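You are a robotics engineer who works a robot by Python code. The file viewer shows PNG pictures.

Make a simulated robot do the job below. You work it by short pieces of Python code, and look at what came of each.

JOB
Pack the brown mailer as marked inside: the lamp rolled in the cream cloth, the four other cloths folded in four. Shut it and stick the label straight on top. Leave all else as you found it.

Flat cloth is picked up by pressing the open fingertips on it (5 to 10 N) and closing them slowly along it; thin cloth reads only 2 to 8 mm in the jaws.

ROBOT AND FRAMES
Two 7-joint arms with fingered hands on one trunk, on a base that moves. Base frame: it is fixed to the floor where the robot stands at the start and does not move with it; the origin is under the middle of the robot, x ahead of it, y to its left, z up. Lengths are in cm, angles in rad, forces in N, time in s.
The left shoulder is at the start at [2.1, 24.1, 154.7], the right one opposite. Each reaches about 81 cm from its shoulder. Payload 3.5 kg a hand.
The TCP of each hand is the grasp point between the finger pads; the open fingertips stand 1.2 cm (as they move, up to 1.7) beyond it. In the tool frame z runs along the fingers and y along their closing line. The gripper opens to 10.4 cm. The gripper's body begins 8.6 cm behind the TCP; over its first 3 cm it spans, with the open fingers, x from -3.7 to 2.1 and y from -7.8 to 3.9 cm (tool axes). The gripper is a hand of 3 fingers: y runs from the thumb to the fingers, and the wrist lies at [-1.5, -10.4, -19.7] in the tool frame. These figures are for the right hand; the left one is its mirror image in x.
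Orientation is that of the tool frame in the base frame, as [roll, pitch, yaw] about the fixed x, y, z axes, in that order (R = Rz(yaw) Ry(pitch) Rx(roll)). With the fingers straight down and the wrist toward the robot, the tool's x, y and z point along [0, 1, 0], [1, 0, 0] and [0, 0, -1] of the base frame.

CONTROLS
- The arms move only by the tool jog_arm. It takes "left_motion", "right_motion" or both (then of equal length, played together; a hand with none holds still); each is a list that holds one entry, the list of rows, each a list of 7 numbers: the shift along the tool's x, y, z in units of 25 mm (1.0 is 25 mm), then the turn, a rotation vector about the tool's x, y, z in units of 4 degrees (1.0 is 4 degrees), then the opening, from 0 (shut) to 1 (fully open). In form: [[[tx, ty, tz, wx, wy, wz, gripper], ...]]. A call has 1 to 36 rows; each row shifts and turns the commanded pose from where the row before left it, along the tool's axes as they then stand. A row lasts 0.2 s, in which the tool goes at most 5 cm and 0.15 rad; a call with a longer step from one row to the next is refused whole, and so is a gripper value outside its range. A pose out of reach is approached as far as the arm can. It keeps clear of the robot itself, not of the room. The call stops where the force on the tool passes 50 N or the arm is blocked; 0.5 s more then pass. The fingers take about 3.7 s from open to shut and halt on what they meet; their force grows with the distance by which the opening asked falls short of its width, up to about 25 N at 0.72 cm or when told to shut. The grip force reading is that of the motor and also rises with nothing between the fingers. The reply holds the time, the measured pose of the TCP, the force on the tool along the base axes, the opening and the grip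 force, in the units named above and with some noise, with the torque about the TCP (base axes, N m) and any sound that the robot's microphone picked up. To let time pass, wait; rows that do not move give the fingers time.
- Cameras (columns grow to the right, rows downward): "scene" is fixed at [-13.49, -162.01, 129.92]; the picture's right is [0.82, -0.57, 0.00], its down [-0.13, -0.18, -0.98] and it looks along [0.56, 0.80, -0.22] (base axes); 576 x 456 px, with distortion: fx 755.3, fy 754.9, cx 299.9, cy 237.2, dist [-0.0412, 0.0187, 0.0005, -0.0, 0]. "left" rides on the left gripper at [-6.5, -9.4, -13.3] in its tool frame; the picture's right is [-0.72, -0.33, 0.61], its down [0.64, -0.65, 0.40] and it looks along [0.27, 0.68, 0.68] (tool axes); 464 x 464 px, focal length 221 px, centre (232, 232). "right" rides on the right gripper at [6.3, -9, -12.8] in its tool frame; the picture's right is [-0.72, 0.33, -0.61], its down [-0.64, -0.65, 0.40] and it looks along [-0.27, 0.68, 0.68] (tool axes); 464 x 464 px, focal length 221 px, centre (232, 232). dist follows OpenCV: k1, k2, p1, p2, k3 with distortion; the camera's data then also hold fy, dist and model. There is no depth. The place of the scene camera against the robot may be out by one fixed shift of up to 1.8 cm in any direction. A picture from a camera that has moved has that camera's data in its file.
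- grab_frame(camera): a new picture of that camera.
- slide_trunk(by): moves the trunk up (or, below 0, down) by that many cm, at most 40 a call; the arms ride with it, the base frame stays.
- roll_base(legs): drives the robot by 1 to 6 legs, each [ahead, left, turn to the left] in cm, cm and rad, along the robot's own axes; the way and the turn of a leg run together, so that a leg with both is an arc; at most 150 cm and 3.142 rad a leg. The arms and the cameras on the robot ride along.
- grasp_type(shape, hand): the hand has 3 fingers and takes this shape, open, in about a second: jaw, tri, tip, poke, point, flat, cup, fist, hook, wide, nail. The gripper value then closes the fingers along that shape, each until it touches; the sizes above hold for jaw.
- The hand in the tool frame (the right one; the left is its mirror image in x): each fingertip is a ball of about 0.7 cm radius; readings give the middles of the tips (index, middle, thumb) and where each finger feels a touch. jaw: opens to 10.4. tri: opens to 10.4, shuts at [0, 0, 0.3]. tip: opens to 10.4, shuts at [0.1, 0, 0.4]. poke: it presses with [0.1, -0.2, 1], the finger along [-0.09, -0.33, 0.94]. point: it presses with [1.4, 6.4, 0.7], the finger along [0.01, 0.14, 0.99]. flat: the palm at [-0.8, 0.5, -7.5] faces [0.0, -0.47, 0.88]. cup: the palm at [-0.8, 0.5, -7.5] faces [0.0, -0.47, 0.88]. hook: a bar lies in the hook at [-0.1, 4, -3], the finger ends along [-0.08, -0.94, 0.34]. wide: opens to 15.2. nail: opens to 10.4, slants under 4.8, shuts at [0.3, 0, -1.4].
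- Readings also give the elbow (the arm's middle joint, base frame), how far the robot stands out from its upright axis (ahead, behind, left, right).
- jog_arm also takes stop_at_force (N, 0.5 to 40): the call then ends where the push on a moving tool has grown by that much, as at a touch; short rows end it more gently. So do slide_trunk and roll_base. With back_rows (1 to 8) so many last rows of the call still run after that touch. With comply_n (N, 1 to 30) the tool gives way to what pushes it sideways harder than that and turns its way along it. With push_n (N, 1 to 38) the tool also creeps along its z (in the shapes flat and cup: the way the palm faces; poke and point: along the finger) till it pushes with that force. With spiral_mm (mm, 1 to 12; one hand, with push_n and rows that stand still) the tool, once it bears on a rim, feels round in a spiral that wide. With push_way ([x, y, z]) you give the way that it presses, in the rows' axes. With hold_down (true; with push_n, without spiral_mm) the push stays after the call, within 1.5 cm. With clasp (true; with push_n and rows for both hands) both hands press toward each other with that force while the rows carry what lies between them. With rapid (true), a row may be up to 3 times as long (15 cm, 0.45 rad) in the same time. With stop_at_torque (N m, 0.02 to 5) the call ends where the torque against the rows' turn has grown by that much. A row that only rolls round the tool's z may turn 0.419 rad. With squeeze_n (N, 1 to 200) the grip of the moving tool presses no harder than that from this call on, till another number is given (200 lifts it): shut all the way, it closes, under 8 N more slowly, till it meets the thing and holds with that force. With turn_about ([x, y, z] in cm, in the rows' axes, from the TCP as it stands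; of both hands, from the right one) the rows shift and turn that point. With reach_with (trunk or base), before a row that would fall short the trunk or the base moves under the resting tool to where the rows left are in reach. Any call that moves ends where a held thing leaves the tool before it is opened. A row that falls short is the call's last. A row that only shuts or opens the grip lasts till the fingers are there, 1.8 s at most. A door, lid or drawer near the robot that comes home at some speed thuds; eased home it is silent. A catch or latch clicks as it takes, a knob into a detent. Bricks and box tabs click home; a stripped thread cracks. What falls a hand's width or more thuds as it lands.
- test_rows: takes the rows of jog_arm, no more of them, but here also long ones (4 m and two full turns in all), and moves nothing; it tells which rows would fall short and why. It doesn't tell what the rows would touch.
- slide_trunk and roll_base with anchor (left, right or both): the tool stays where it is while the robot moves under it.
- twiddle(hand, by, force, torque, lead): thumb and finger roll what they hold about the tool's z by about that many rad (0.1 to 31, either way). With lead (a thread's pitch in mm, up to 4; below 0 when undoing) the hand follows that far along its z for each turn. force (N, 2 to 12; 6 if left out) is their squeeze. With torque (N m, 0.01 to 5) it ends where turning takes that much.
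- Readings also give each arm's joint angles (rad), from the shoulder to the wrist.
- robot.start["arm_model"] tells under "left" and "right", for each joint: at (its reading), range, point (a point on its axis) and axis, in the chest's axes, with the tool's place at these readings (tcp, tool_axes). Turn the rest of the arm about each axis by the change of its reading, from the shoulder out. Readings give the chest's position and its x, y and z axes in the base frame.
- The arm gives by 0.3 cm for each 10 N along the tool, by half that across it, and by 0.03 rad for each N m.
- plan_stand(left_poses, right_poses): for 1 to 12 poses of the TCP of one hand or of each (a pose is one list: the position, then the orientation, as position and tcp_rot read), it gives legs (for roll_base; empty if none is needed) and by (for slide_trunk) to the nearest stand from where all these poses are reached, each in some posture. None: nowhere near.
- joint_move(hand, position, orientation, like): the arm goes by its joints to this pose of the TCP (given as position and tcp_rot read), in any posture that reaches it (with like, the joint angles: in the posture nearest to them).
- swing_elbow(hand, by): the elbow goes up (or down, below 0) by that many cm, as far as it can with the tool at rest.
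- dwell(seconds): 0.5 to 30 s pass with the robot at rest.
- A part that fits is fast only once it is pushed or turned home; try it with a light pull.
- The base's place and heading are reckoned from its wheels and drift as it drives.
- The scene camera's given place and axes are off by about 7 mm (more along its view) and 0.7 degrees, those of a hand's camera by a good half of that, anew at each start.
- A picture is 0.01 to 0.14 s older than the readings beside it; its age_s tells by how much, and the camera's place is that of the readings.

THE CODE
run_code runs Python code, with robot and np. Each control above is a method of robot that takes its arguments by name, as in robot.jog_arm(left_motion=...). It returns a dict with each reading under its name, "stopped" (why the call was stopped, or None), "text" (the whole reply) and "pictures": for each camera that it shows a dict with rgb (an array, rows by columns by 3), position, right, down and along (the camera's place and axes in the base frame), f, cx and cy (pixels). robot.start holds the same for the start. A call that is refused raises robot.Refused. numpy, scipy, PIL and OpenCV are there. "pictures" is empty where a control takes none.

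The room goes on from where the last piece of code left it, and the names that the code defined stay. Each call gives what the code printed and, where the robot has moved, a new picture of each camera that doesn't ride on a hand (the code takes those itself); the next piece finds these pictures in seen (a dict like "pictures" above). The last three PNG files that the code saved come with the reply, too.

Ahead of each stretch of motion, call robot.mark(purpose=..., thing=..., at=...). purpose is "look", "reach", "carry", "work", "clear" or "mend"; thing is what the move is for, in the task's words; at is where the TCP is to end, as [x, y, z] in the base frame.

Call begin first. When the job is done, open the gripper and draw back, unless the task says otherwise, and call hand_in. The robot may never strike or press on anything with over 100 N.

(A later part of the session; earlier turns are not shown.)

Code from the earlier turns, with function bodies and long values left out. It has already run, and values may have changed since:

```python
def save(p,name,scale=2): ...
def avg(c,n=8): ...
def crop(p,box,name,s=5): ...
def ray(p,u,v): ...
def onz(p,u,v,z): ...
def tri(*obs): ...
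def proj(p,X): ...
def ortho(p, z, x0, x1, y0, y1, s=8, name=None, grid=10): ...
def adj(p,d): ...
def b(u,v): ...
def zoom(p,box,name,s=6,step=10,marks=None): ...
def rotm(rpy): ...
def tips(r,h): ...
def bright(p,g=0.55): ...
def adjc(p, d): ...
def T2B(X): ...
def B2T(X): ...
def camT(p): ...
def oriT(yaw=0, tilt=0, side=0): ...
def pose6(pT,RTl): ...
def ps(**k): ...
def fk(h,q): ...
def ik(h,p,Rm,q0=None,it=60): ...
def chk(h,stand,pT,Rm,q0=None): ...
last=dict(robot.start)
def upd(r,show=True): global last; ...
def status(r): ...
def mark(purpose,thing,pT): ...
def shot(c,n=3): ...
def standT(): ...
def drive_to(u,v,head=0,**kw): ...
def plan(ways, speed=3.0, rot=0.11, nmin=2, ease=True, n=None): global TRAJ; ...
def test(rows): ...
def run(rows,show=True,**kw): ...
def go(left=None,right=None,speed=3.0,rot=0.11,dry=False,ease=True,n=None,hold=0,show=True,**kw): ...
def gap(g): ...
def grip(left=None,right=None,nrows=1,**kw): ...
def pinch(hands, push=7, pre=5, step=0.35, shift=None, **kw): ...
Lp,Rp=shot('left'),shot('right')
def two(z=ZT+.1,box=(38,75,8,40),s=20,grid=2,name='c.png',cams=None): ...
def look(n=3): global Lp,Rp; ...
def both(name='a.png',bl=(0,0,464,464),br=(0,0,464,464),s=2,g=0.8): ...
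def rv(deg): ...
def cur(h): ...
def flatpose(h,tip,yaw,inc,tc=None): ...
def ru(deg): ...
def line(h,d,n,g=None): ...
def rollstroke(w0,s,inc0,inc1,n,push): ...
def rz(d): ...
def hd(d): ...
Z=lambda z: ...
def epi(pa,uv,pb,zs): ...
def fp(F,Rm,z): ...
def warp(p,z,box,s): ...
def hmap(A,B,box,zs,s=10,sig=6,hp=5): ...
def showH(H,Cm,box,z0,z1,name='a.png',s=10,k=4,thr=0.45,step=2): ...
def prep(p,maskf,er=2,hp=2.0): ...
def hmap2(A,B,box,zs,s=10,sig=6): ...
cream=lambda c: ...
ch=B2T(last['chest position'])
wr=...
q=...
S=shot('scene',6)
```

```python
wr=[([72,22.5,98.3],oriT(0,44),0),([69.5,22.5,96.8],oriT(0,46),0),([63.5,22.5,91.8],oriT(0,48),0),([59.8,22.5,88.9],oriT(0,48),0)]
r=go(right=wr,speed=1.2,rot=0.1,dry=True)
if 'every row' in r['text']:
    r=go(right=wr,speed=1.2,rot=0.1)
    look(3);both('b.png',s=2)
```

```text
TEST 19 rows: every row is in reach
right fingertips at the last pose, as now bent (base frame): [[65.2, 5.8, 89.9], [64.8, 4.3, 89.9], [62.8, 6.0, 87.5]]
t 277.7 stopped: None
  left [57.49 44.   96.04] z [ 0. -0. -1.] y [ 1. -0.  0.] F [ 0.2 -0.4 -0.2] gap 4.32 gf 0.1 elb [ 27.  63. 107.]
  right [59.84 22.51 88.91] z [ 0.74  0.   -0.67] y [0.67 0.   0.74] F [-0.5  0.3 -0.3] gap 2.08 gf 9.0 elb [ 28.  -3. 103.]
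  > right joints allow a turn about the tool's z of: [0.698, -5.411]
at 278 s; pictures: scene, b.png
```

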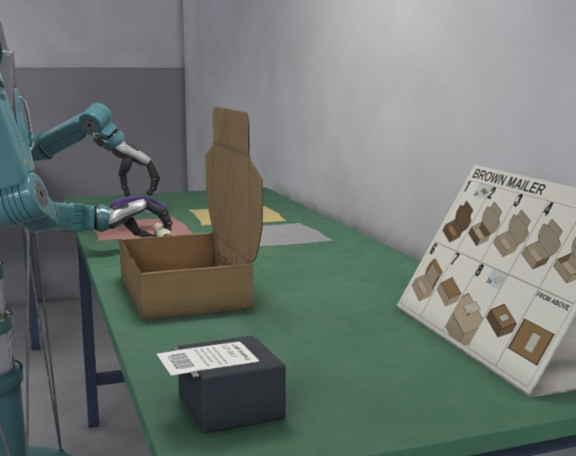

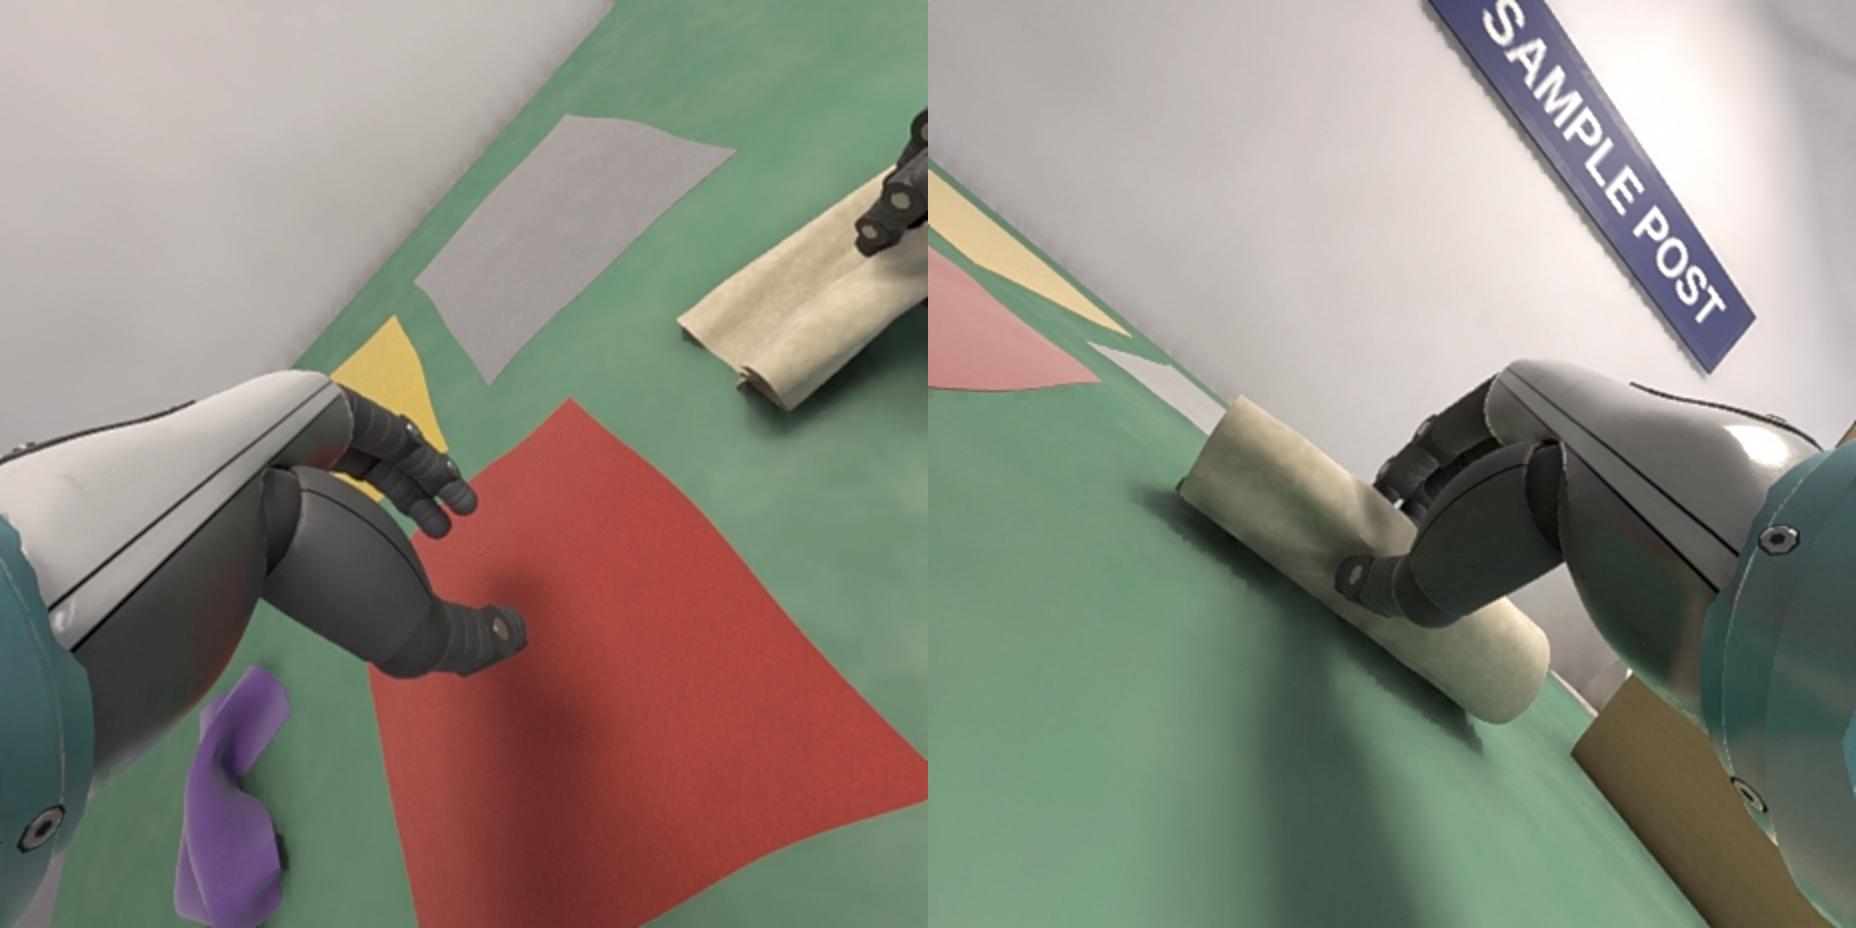

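```python
look(8)
zoom(bright(Lp,0.7),(325,90,464,225),'l.png',s=8,step=10)
two(85.5,box=(52,74,12,36),s=30,name='a.png',cams=(Lp,))
```

```text
at 278 s; pictures: l.png, a.png
```

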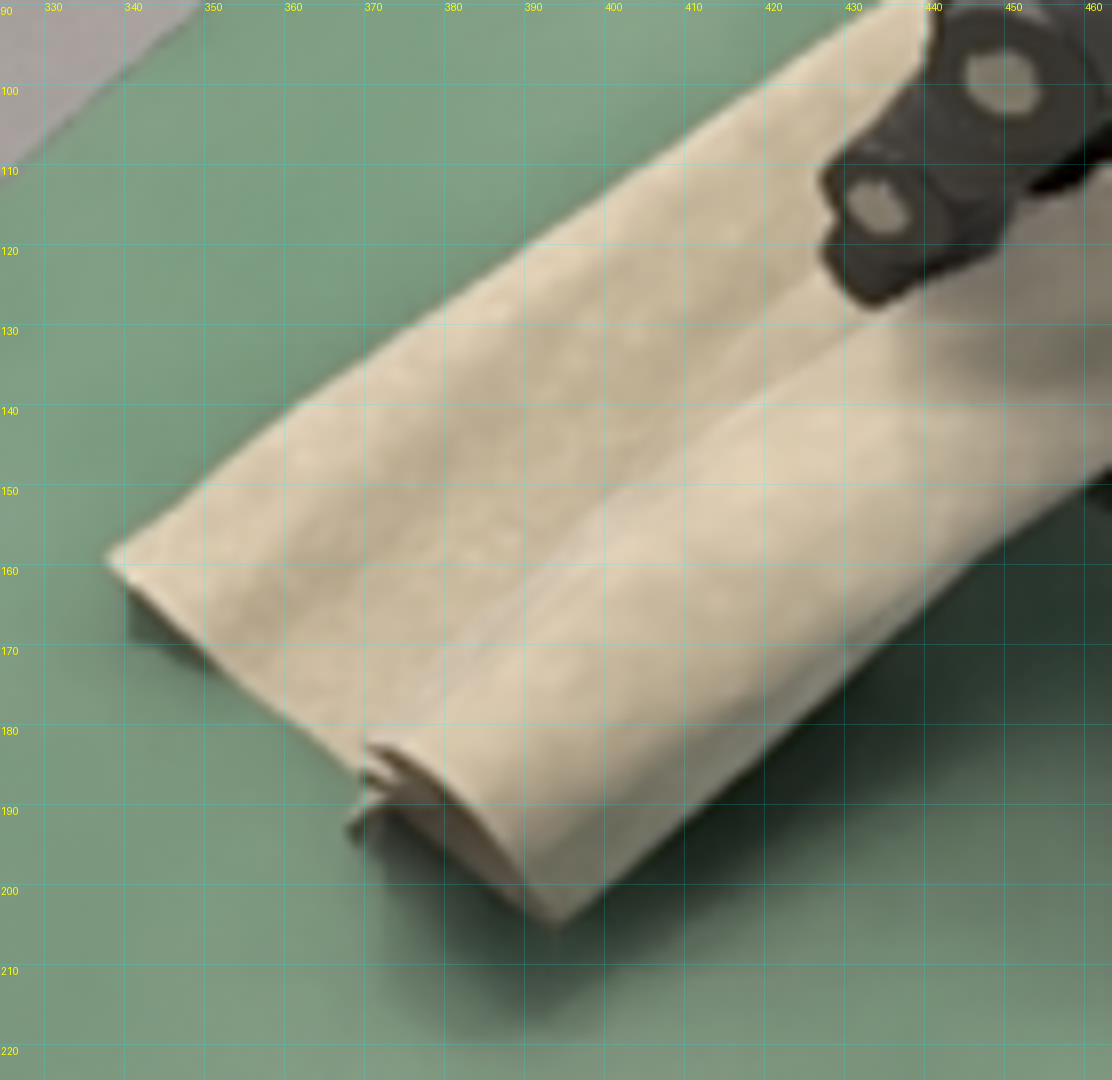

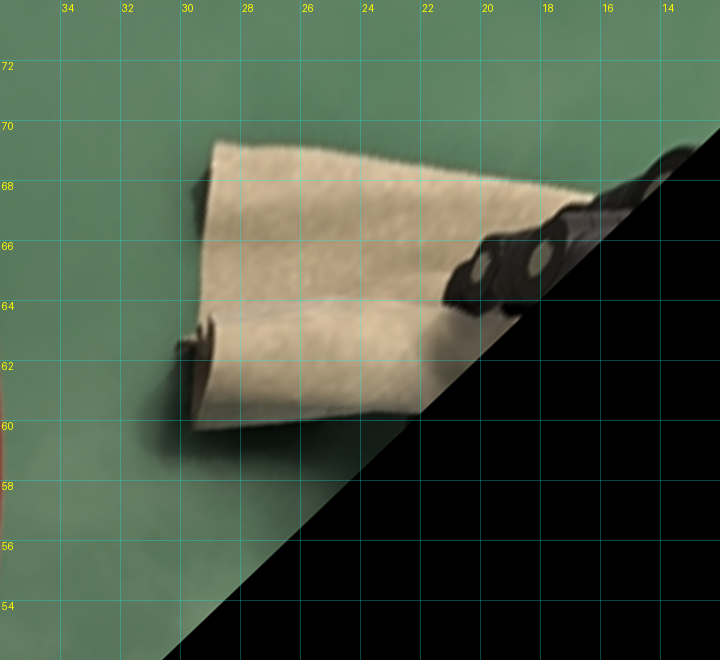

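```python
R48=oriT(0,48)
r=go(right=[([58.6,22.5,87.6],R48,0)],speed=0.45,stop_at_force=3.5)
p,_=cur('right')
mark('clear','lamp rolled in the cream cloth',p+[-2,0,5])
r=go(right=[(p+[-0.8,0,0.85],R48,gap(4.0))],n=5,ease=False,hold=1)
r=go(right=[(p+[-1.6,0,3],oriT(0,44),gap(4.0)),(p+[1,-3.5,7],oriT(3,25),gap(3.8))],speed=1.3)
look(5);both('b.png',(325,90,464,260),(20,100,340,400),s=3.5)
two(85.5,box=(52,74,10,36),s=30,name='a.png')
```

```text
t 279.3 stopped: None
  left [57.5  43.99 96.04] z [ 0. -0. -1.] y [ 1. -0.  0.] F [ 0.4 -0.1 -0.2] gap 4.32 gf 0.1 elb [ 27.  63. 107.]
  right [58.64 22.43 87.54] z [ 0.75 -0.01 -0.67] y [ 0.67 -0.    0.75] F [ 0.1  1.2 -0.7] gap 2.08 gf 9.8 elb [ 27.  -3. 103.]
  > right joints allow a turn about the tool's z of: [0.524, -5.411]
t 280.8 stopped: None
  left [57.49 44.   96.04] z [ 0. -0. -1.] y [ 1. -0.  0.] F [ 0.1 -0.4 -0.2] gap 4.32 gf 0.1 elb [ 27.  63. 107.]
  right [57.84 22.44 88.36] z [ 0.74  0.   -0.67] y [ 0.67 -0.01  0.74] F [ 0.1  0.8 -0.3] gap 4.0 gf 0.0 elb [ 26.  -4. 103.]
  > right joints allow a turn about the tool's z of: [0.698, -5.411]
t 283.1 stopped: None
  left [57.49 43.99 96.04] z [ 0. -0. -1.] y [ 1. -0.  0.] F [ 0.1 -0.2 -0.4] gap 4.32 gf 0.1 elb [ 27.  63. 107.]
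  right [59.57 18.95 94.62] z [ 0.42  0.02 -0.9 ] y [0.9  0.06 0.43] F [-0.2  0.5 -0.1] gap 3.99 gf 0.1 elb [ 29.  -8. 105.]
  > right joints allow a turn about the tool's z of: [0.873, -5.411]
at 283 s; pictures: scene, b.png, a.png
```

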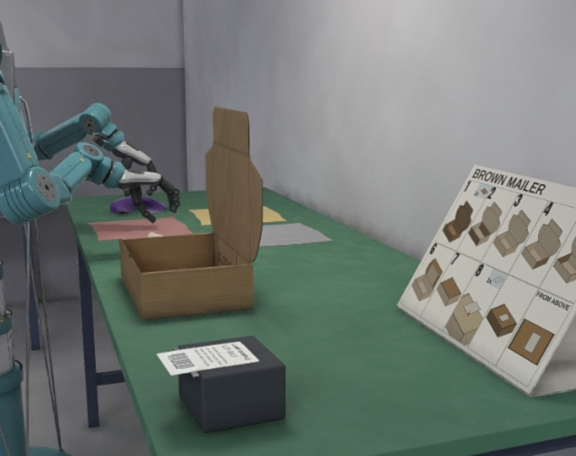

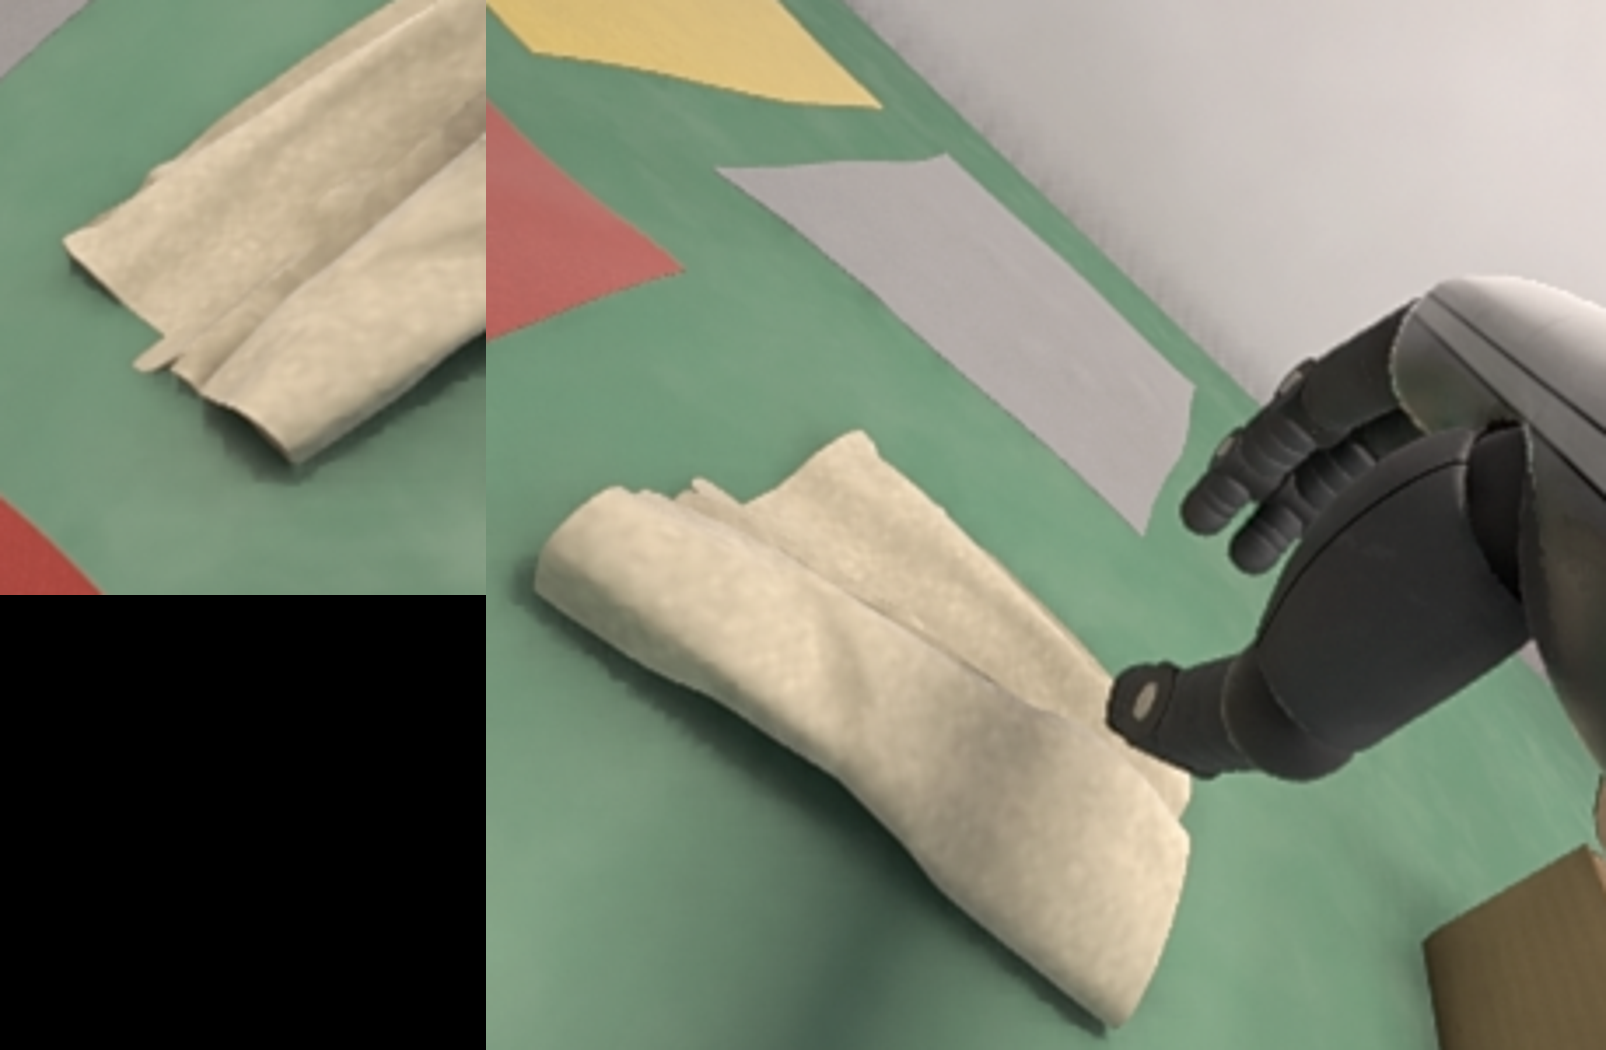

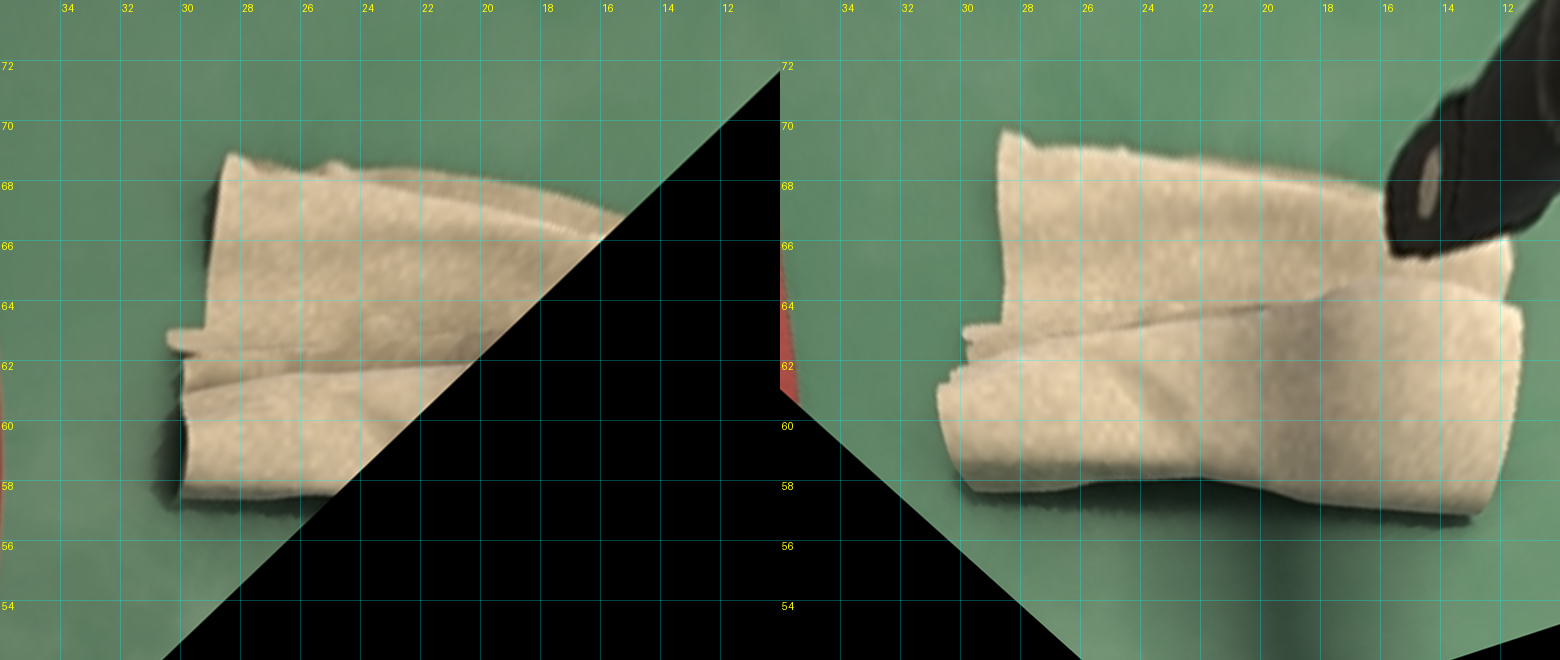

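```python
RL0,RR0=oriT(-24,1),oriT(4,1)
wl=[([62,34,95],oriT(-14,0),gap(4)),([66.9,27.0,90.5],RL0,gap(3.5))]
wr=[([62.5,16,94],oriT(4,12),gap(3.8)),([65.4,14.8,90.5],RR0,gap(3.5))]
r=go(left=wl,right=wr,speed=2.2,dry=True)
if 'every row' in r['text']:
    mark('reach','cream cloth',[66.9,27,86.5])
    r=go(left=wl,right=wr,speed=2.2)
    look(8);both('b.png',(150,110,464,420),(0,90,330,420),s=2.8)
    two(85.5,box=(54,74,9,34),s=30,name='a.png')
def stereo(box,mask,z0=84.6,z1=89.5,name='c.png',sig=4.5,k=5,step=1.5,thr=0.3,zc=None):
    A,B=prep(Lp,mask,hp=2.5),prep(Rp,mask,hp=2.5);res=[]
    bl=Lp['position']-Rp['position'];n=np.cross(bl,[0,0,1.]);n/=np.linalg.norm(n)
    for du in np.arange(-0.5,0.51,0.1):
        B2=dict(B);B2['position']=B['position']+n*du
        H,Cm=hmap2(A,B2,box,np.arange(z0,z1,0.15),s=8,sig=4);res.append((Cm.mean(),du))
    sc=np.array(res);i=sc[:,0].argmax();w=sc[max(i-1,0):i+2];w0=w[:,0]-w[:,0].min()+1e-6;du=(w0*w[:,1]).sum()/w0.sum();print('du',round(du,2),sc[i,0].round(2))
    B2=dict(B);B2['position']=B['position']+n*du
    H,Cm=hmap2(A,B2,box,np.arange(z0,z1,0.05),sig=sig)
    showH(H,Cm,box,85,zc or z1,name=name,k=k,thr=thr,step=step);return H,Cm
H,Cm=stereo((55,71,10,32),cream,k=6)
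```

```text
TEST 12 rows: every row is in reach
left fingertips at the last pose, as now bent (base frame): [[73.6, 6.0, 90.1], [74.7, 7.3, 90.1], [69.4, 10.2, 90.1]]
right fingertips at the last pose, as now bent (base frame): [[69.7, -3.0, 90.1], [69.4, -4.7, 90.1], [64.4, -2.6, 90.1]]
t 286.0 stopped: None
  left [67.   26.98 90.48] z [ 0.01 -0.01 -1.  ] y [ 0.91 -0.41  0.02] F [ 0.  -0.1  0.5] gap 3.54 gf 0.0 elb [ 37.  51. 107.]
  right [65.47 14.82 90.48] z [ 0.02  0.   -1.  ] y [1.   0.06 0.02] F [0.4 0.3 0.3] gap 3.58 gf 0.0 elb [ 36.  -8. 108.]
  > left joints allow a turn about the tool's z of: [1.571, -1.047]
  > right joints allow a turn about the tool's z of: [1.92, -2.269]
du -0.19 0.39
at 286 s; pictures: scene, b.png, a.png, c.png
```

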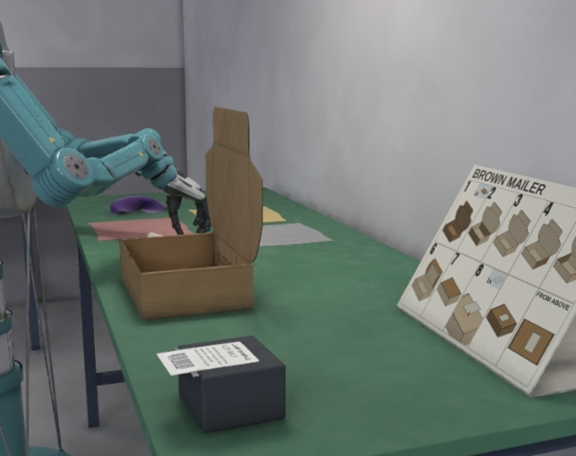

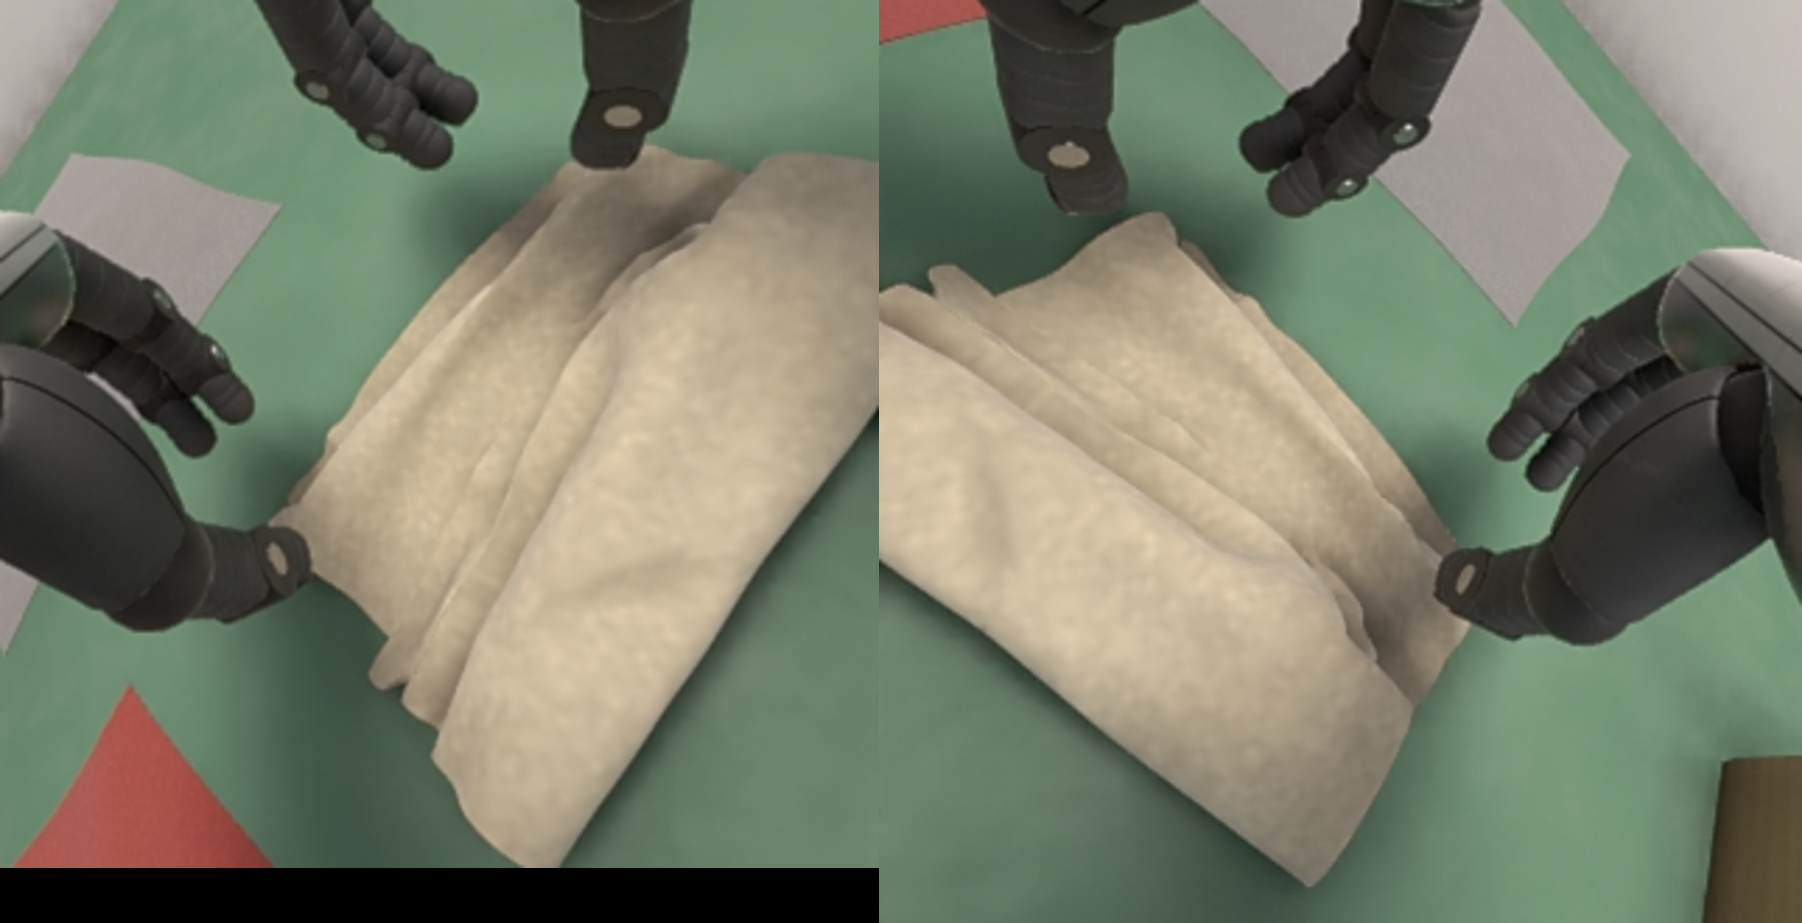

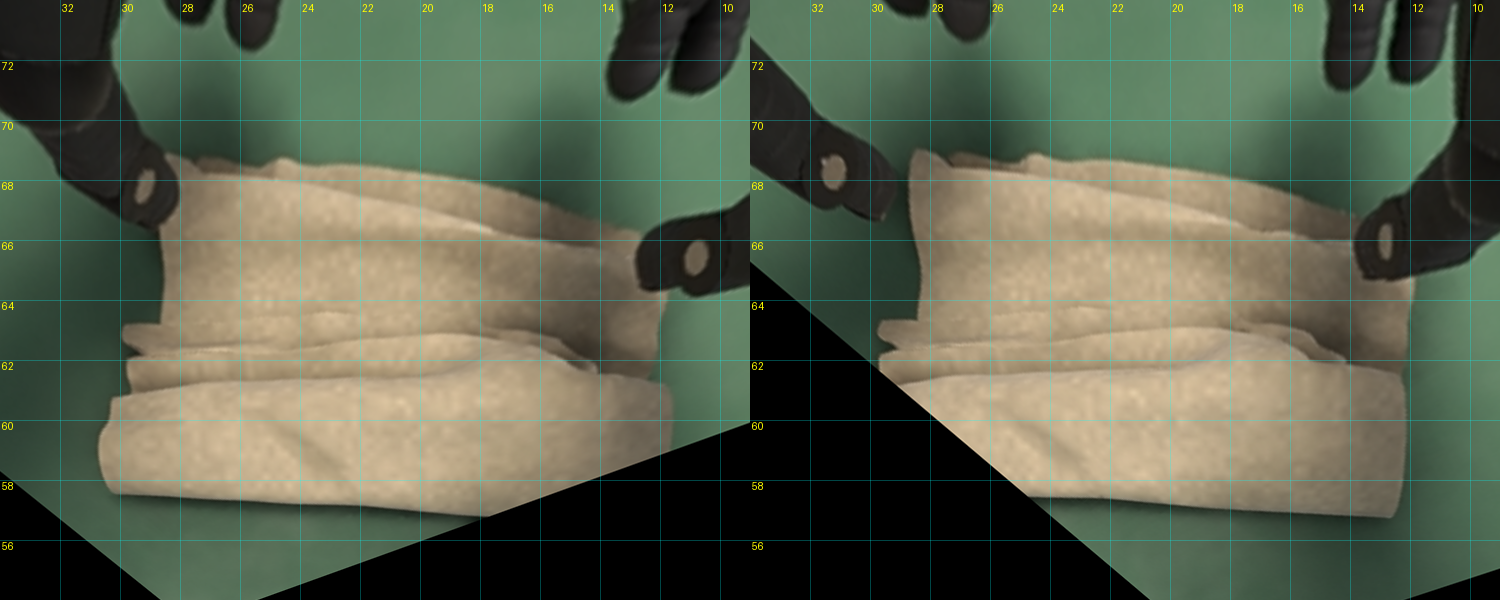

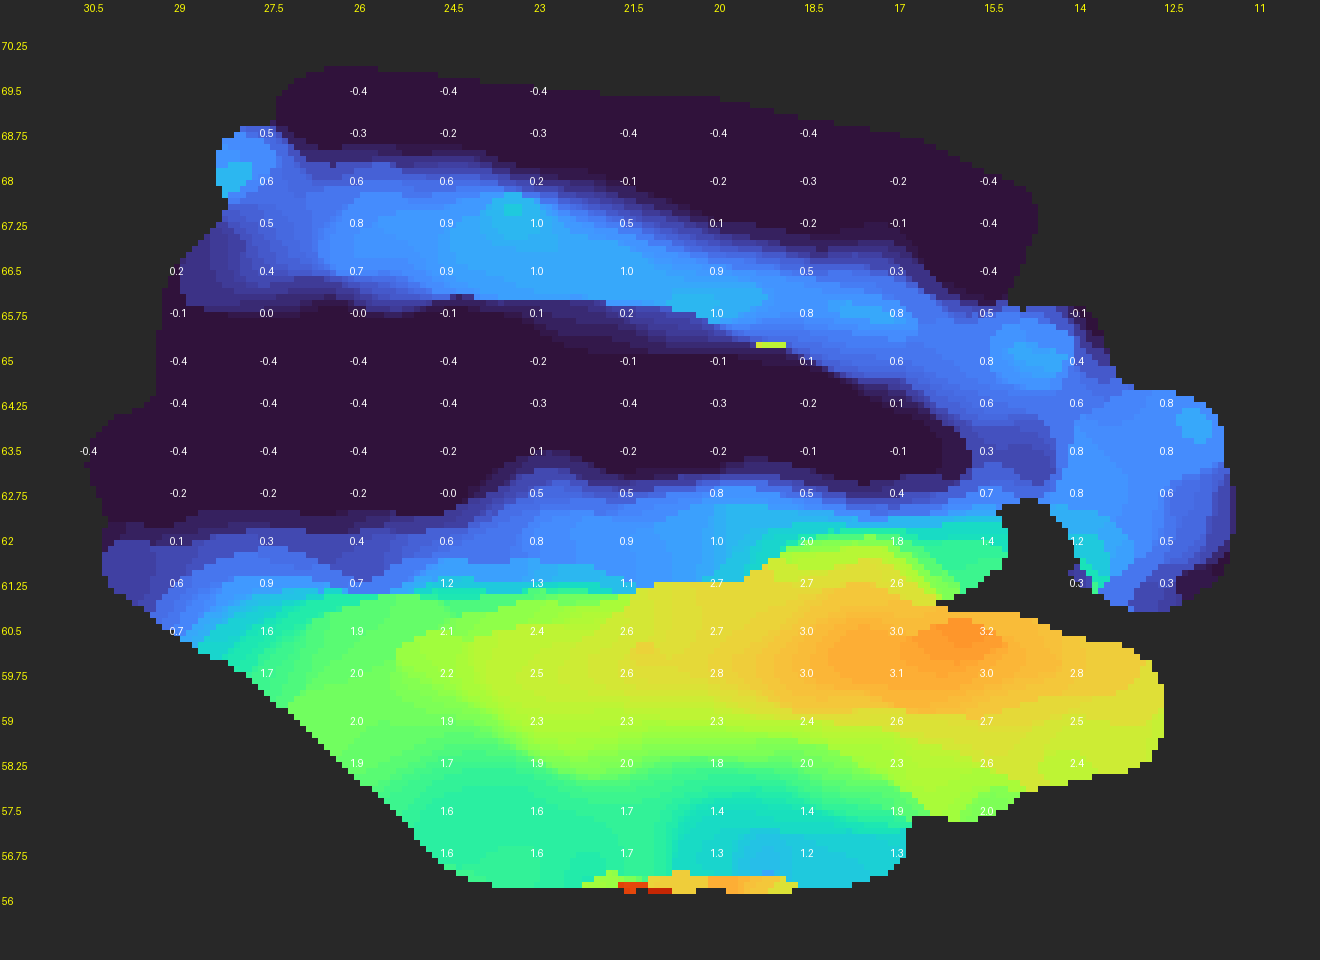

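```python
pL=np.array([66.6,26.6,86.35]);pR=np.array([65.3,13.95,86.35])
r=go(left=[(pL+[0,0,1.8],RL0,gap(3.1)),(pL,RL0,gap(3.1))],right=[(pR+[0,0,1.8],RR0,gap(2.8)),(pR,RR0,gap(2.8))],speed=1.0,stop_at_force=5)
mark('work','cream cloth',pL)
r=pinch(['left','right'],push=7,pre=4,step=0.3,shift={'left':-0.3,'right':-0.3})
look(3);both('b.png',(150,110,400,370),(30,90,330,350),s=3.4)
```

```text
t 288.3 stopped: None
  left [66.55 26.64 86.3 ] z [ 0.02 -0.01 -1.  ] y [ 0.91 -0.41  0.02] F [0.6 0.2 0.1] gap 3.15 gf 0.1 elb [ 36.  50. 106.]
  right [65.26 13.87 86.38] z [ 0.01 -0.   -1.  ] y [1.   0.07 0.01] F [ 0.3 -0.4 -0.3] gap 2.98 gf 0.1 elb [ 35.  -8. 107.]
  > left joints allow a turn about the tool's z of: [1.396, -0.873]
  > right joints allow a turn about the tool's z of: [1.745, -1.92]
t 294.6 stopped: None
  left [66.29 26.64 85.58] z [ 0.02 -0.01 -1.  ] y [ 0.91 -0.41  0.03] F [-0.8 -0.5  8.1] gap 0.59 gf 24.8 elb [ 36.  51. 106.]
  right [65.04 13.99 85.74] z [ 0.02  0.   -1.  ] y [1.   0.07 0.02] F [ 2.8 -0.1  7.2] gap 0.6 gf 8.7 elb [ 35.  -8. 107.]
  > left_mean force: [-0.01, -0.82, 6.35]
  > left_touch: [[-0.97, 0.85, 1.08], -, [-0.33, -0.76, 0.94]]
  > right_mean force: [1.97, 0.05, 6.71]
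  > right_touch: [[0.86, 0.91, 1.08], -, -]
  > left joints allow a turn about the tool's z of: [1.396, -0.698]
  > right joints allow a turn about the tool's z of: [1.745, -1.92]
at 295 s; pictures: scene, b.png
```

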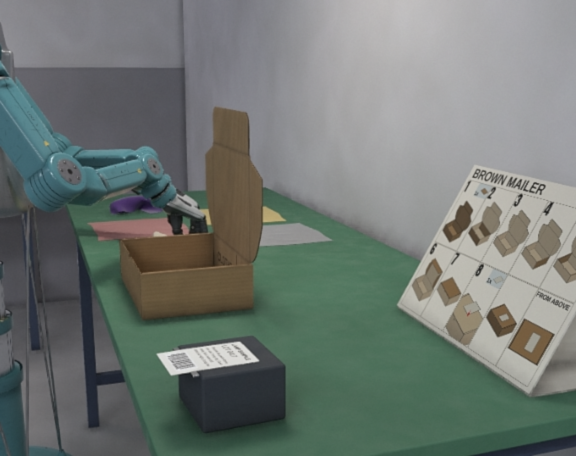

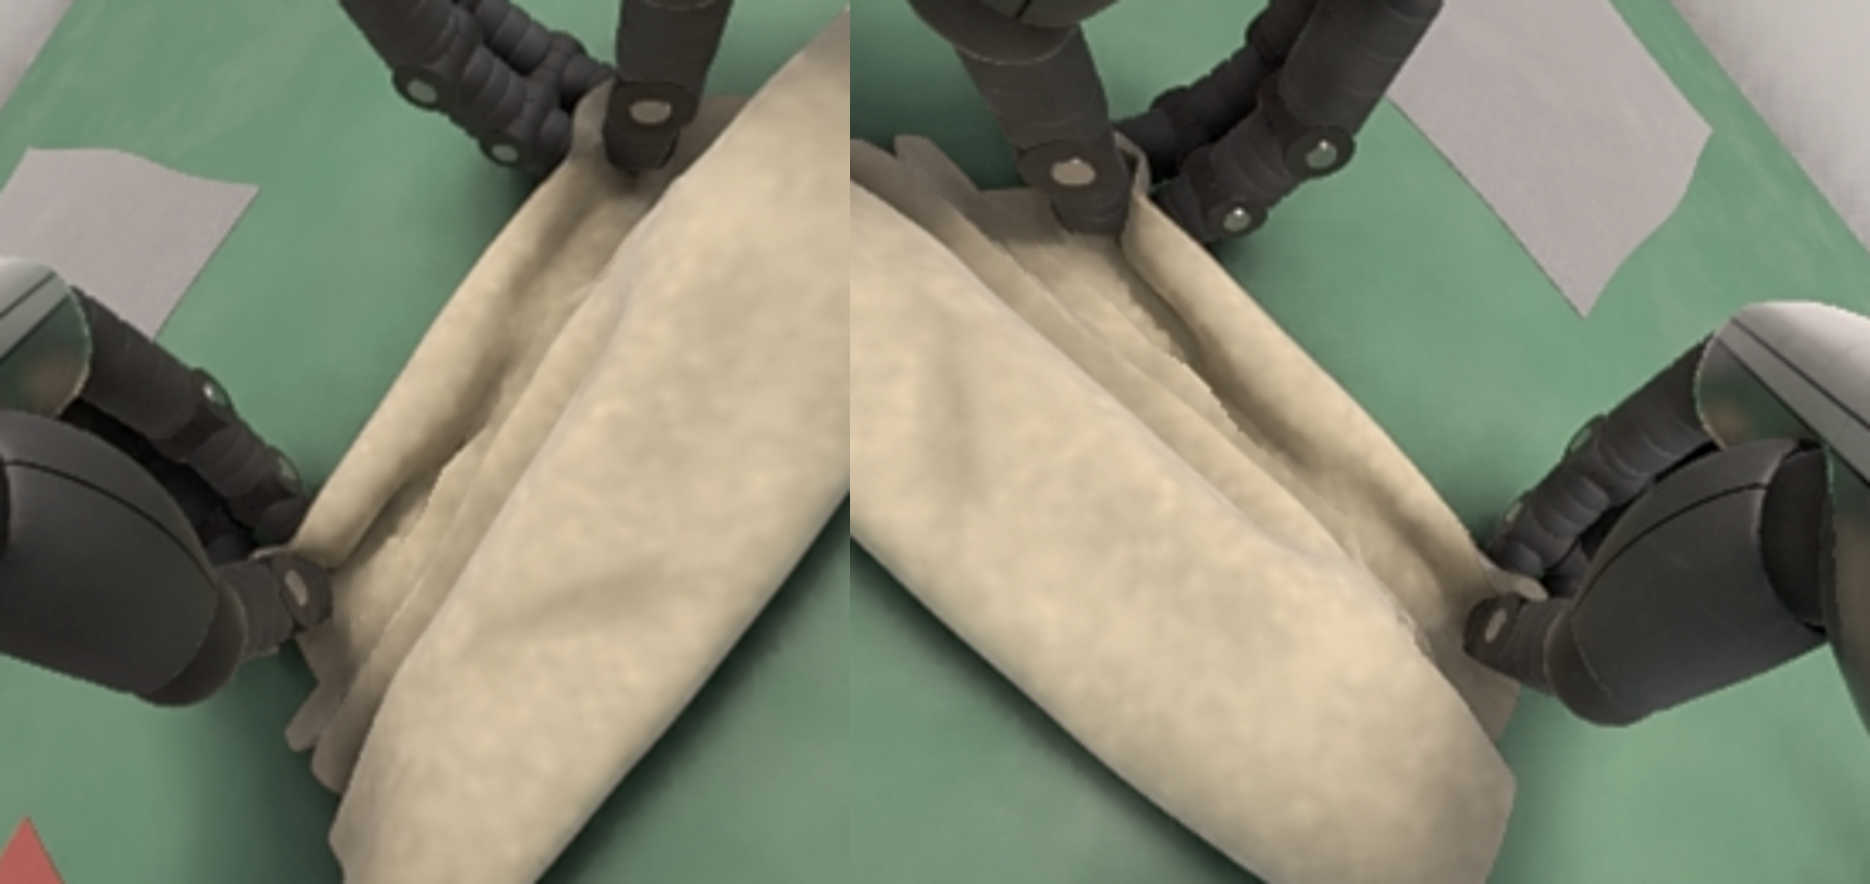

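```python
look(8);H,Cm=stereo((55,70,10,32),cream,k=6)
two(86,box=(54,72,9,34),s=30,name='a.png')
```

```text
du -0.18 0.3
at 295 s; pictures: c.png, a.png
```

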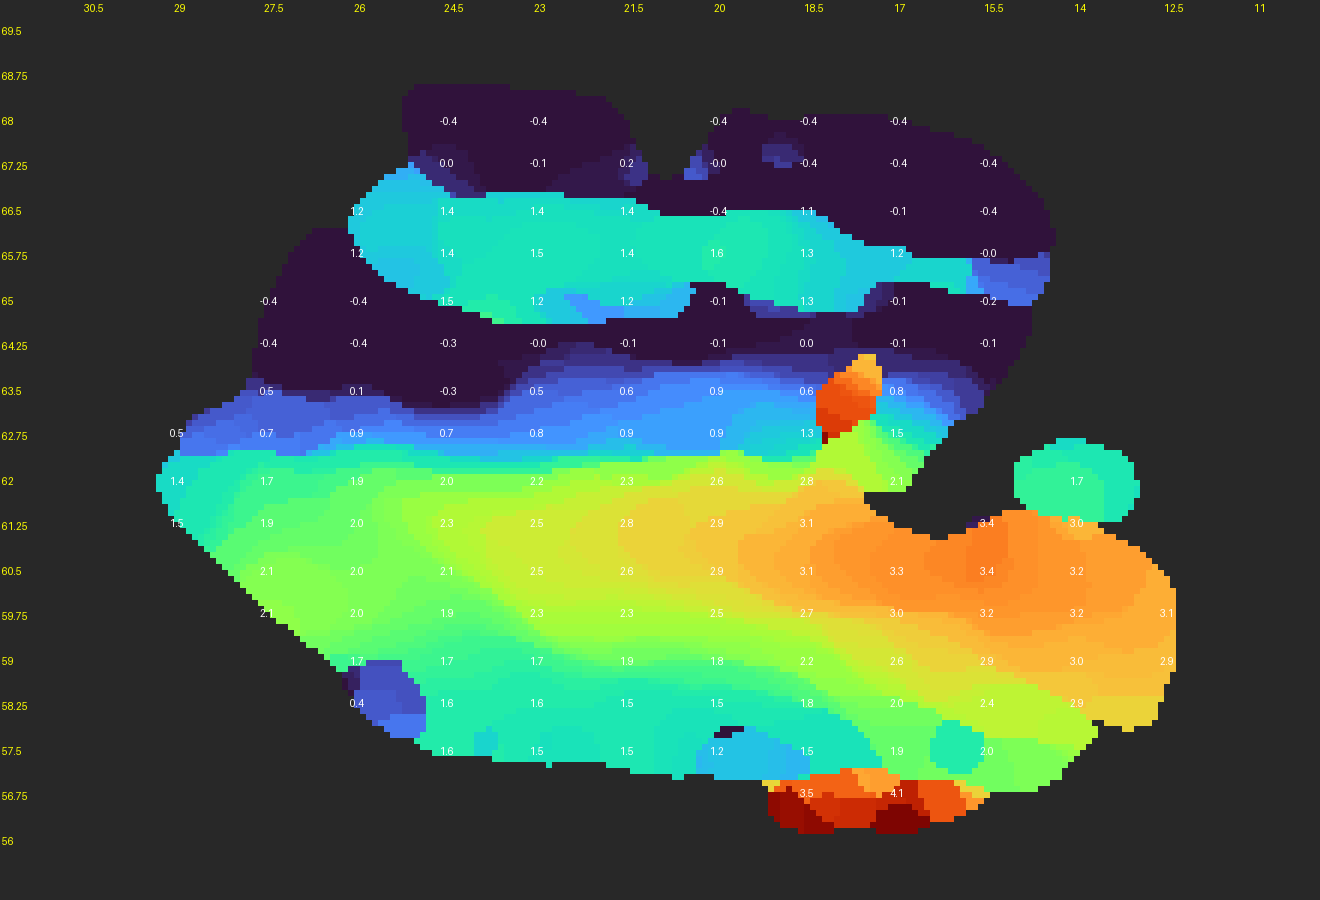

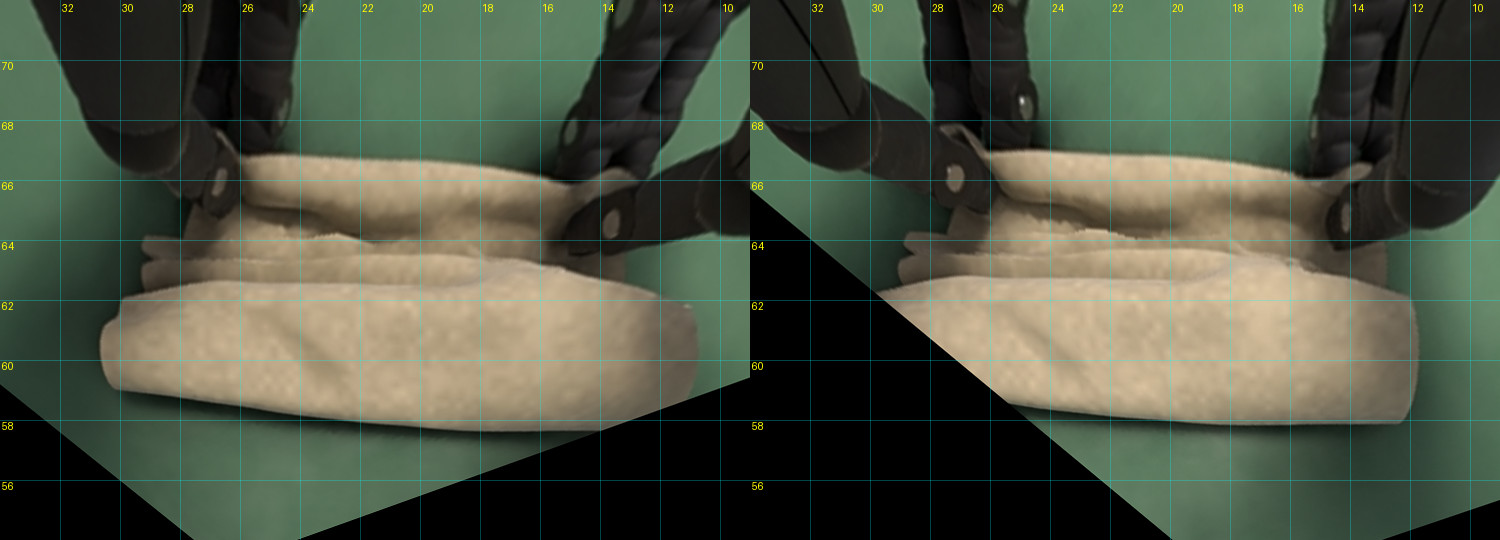

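```python
wl=[([65.7,26.7,88.3],rv(-4)@RL0,0),([63.6,27.0,90.0],rv(-10)@RL0,0),([60.8,27.3,90.1],rv(-16)@RL0,0)]
wr=[([64.7,14.1,88.3],rv(-4)@RR0,0),([63.1,14.4,90.0],rv(-10)@RR0,0),([61.0,14.7,90.3],rv(-16)@RR0,0)]
r=go(left=wl,right=wr,speed=0.7,dry=True)
if 'every row' in r['text']:
    mark('work','cream cloth',[58.3,27.3,89.2])
    r=go(left=wl,right=wr,speed=0.7,squeeze_n=200)
    look(5);both('b.png',(150,110,420,400),(20,90,330,380),s=3.2)
    two(87.5,box=(52,70,9,34),s=30,name='a.png')
```

```text
TEST 14 rows: every row is in reach
left fingertips at the last pose, as now bent (base frame): [[66.2, 9.3, 90.0], [67.0, 10.8, 90.3], [65.7, 10.5, 89.9]]
right fingertips at the last pose, as now bent (base frame): [[63.6, -1.8, 90.2], [63.1, -3.3, 90.2], [62.2, -2.0, 90.0]]
t 298.2 stopped: None
  left [60.77 27.38 90.13] z [ 0.28 -0.   -0.96] y [ 0.87 -0.41  0.26] F [ 0.6 -0.  -0.1] gap 0.07 gf 24.3 elb [ 28.  54. 104.]
  right [60.87 14.6  90.27] z [ 0.29 -0.   -0.96] y [0.96 0.08 0.29] F [ 0.6  1.  -0.4] gap 0.0 gf 24.4 elb [ 29. -10. 105.]
  > left joints allow a turn about the tool's z of: [4.189, -0.524]
  > right joints allow a turn about the tool's z of: [1.047, -4.712]
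at 298 s; pictures: scene, b.png, a.png
```

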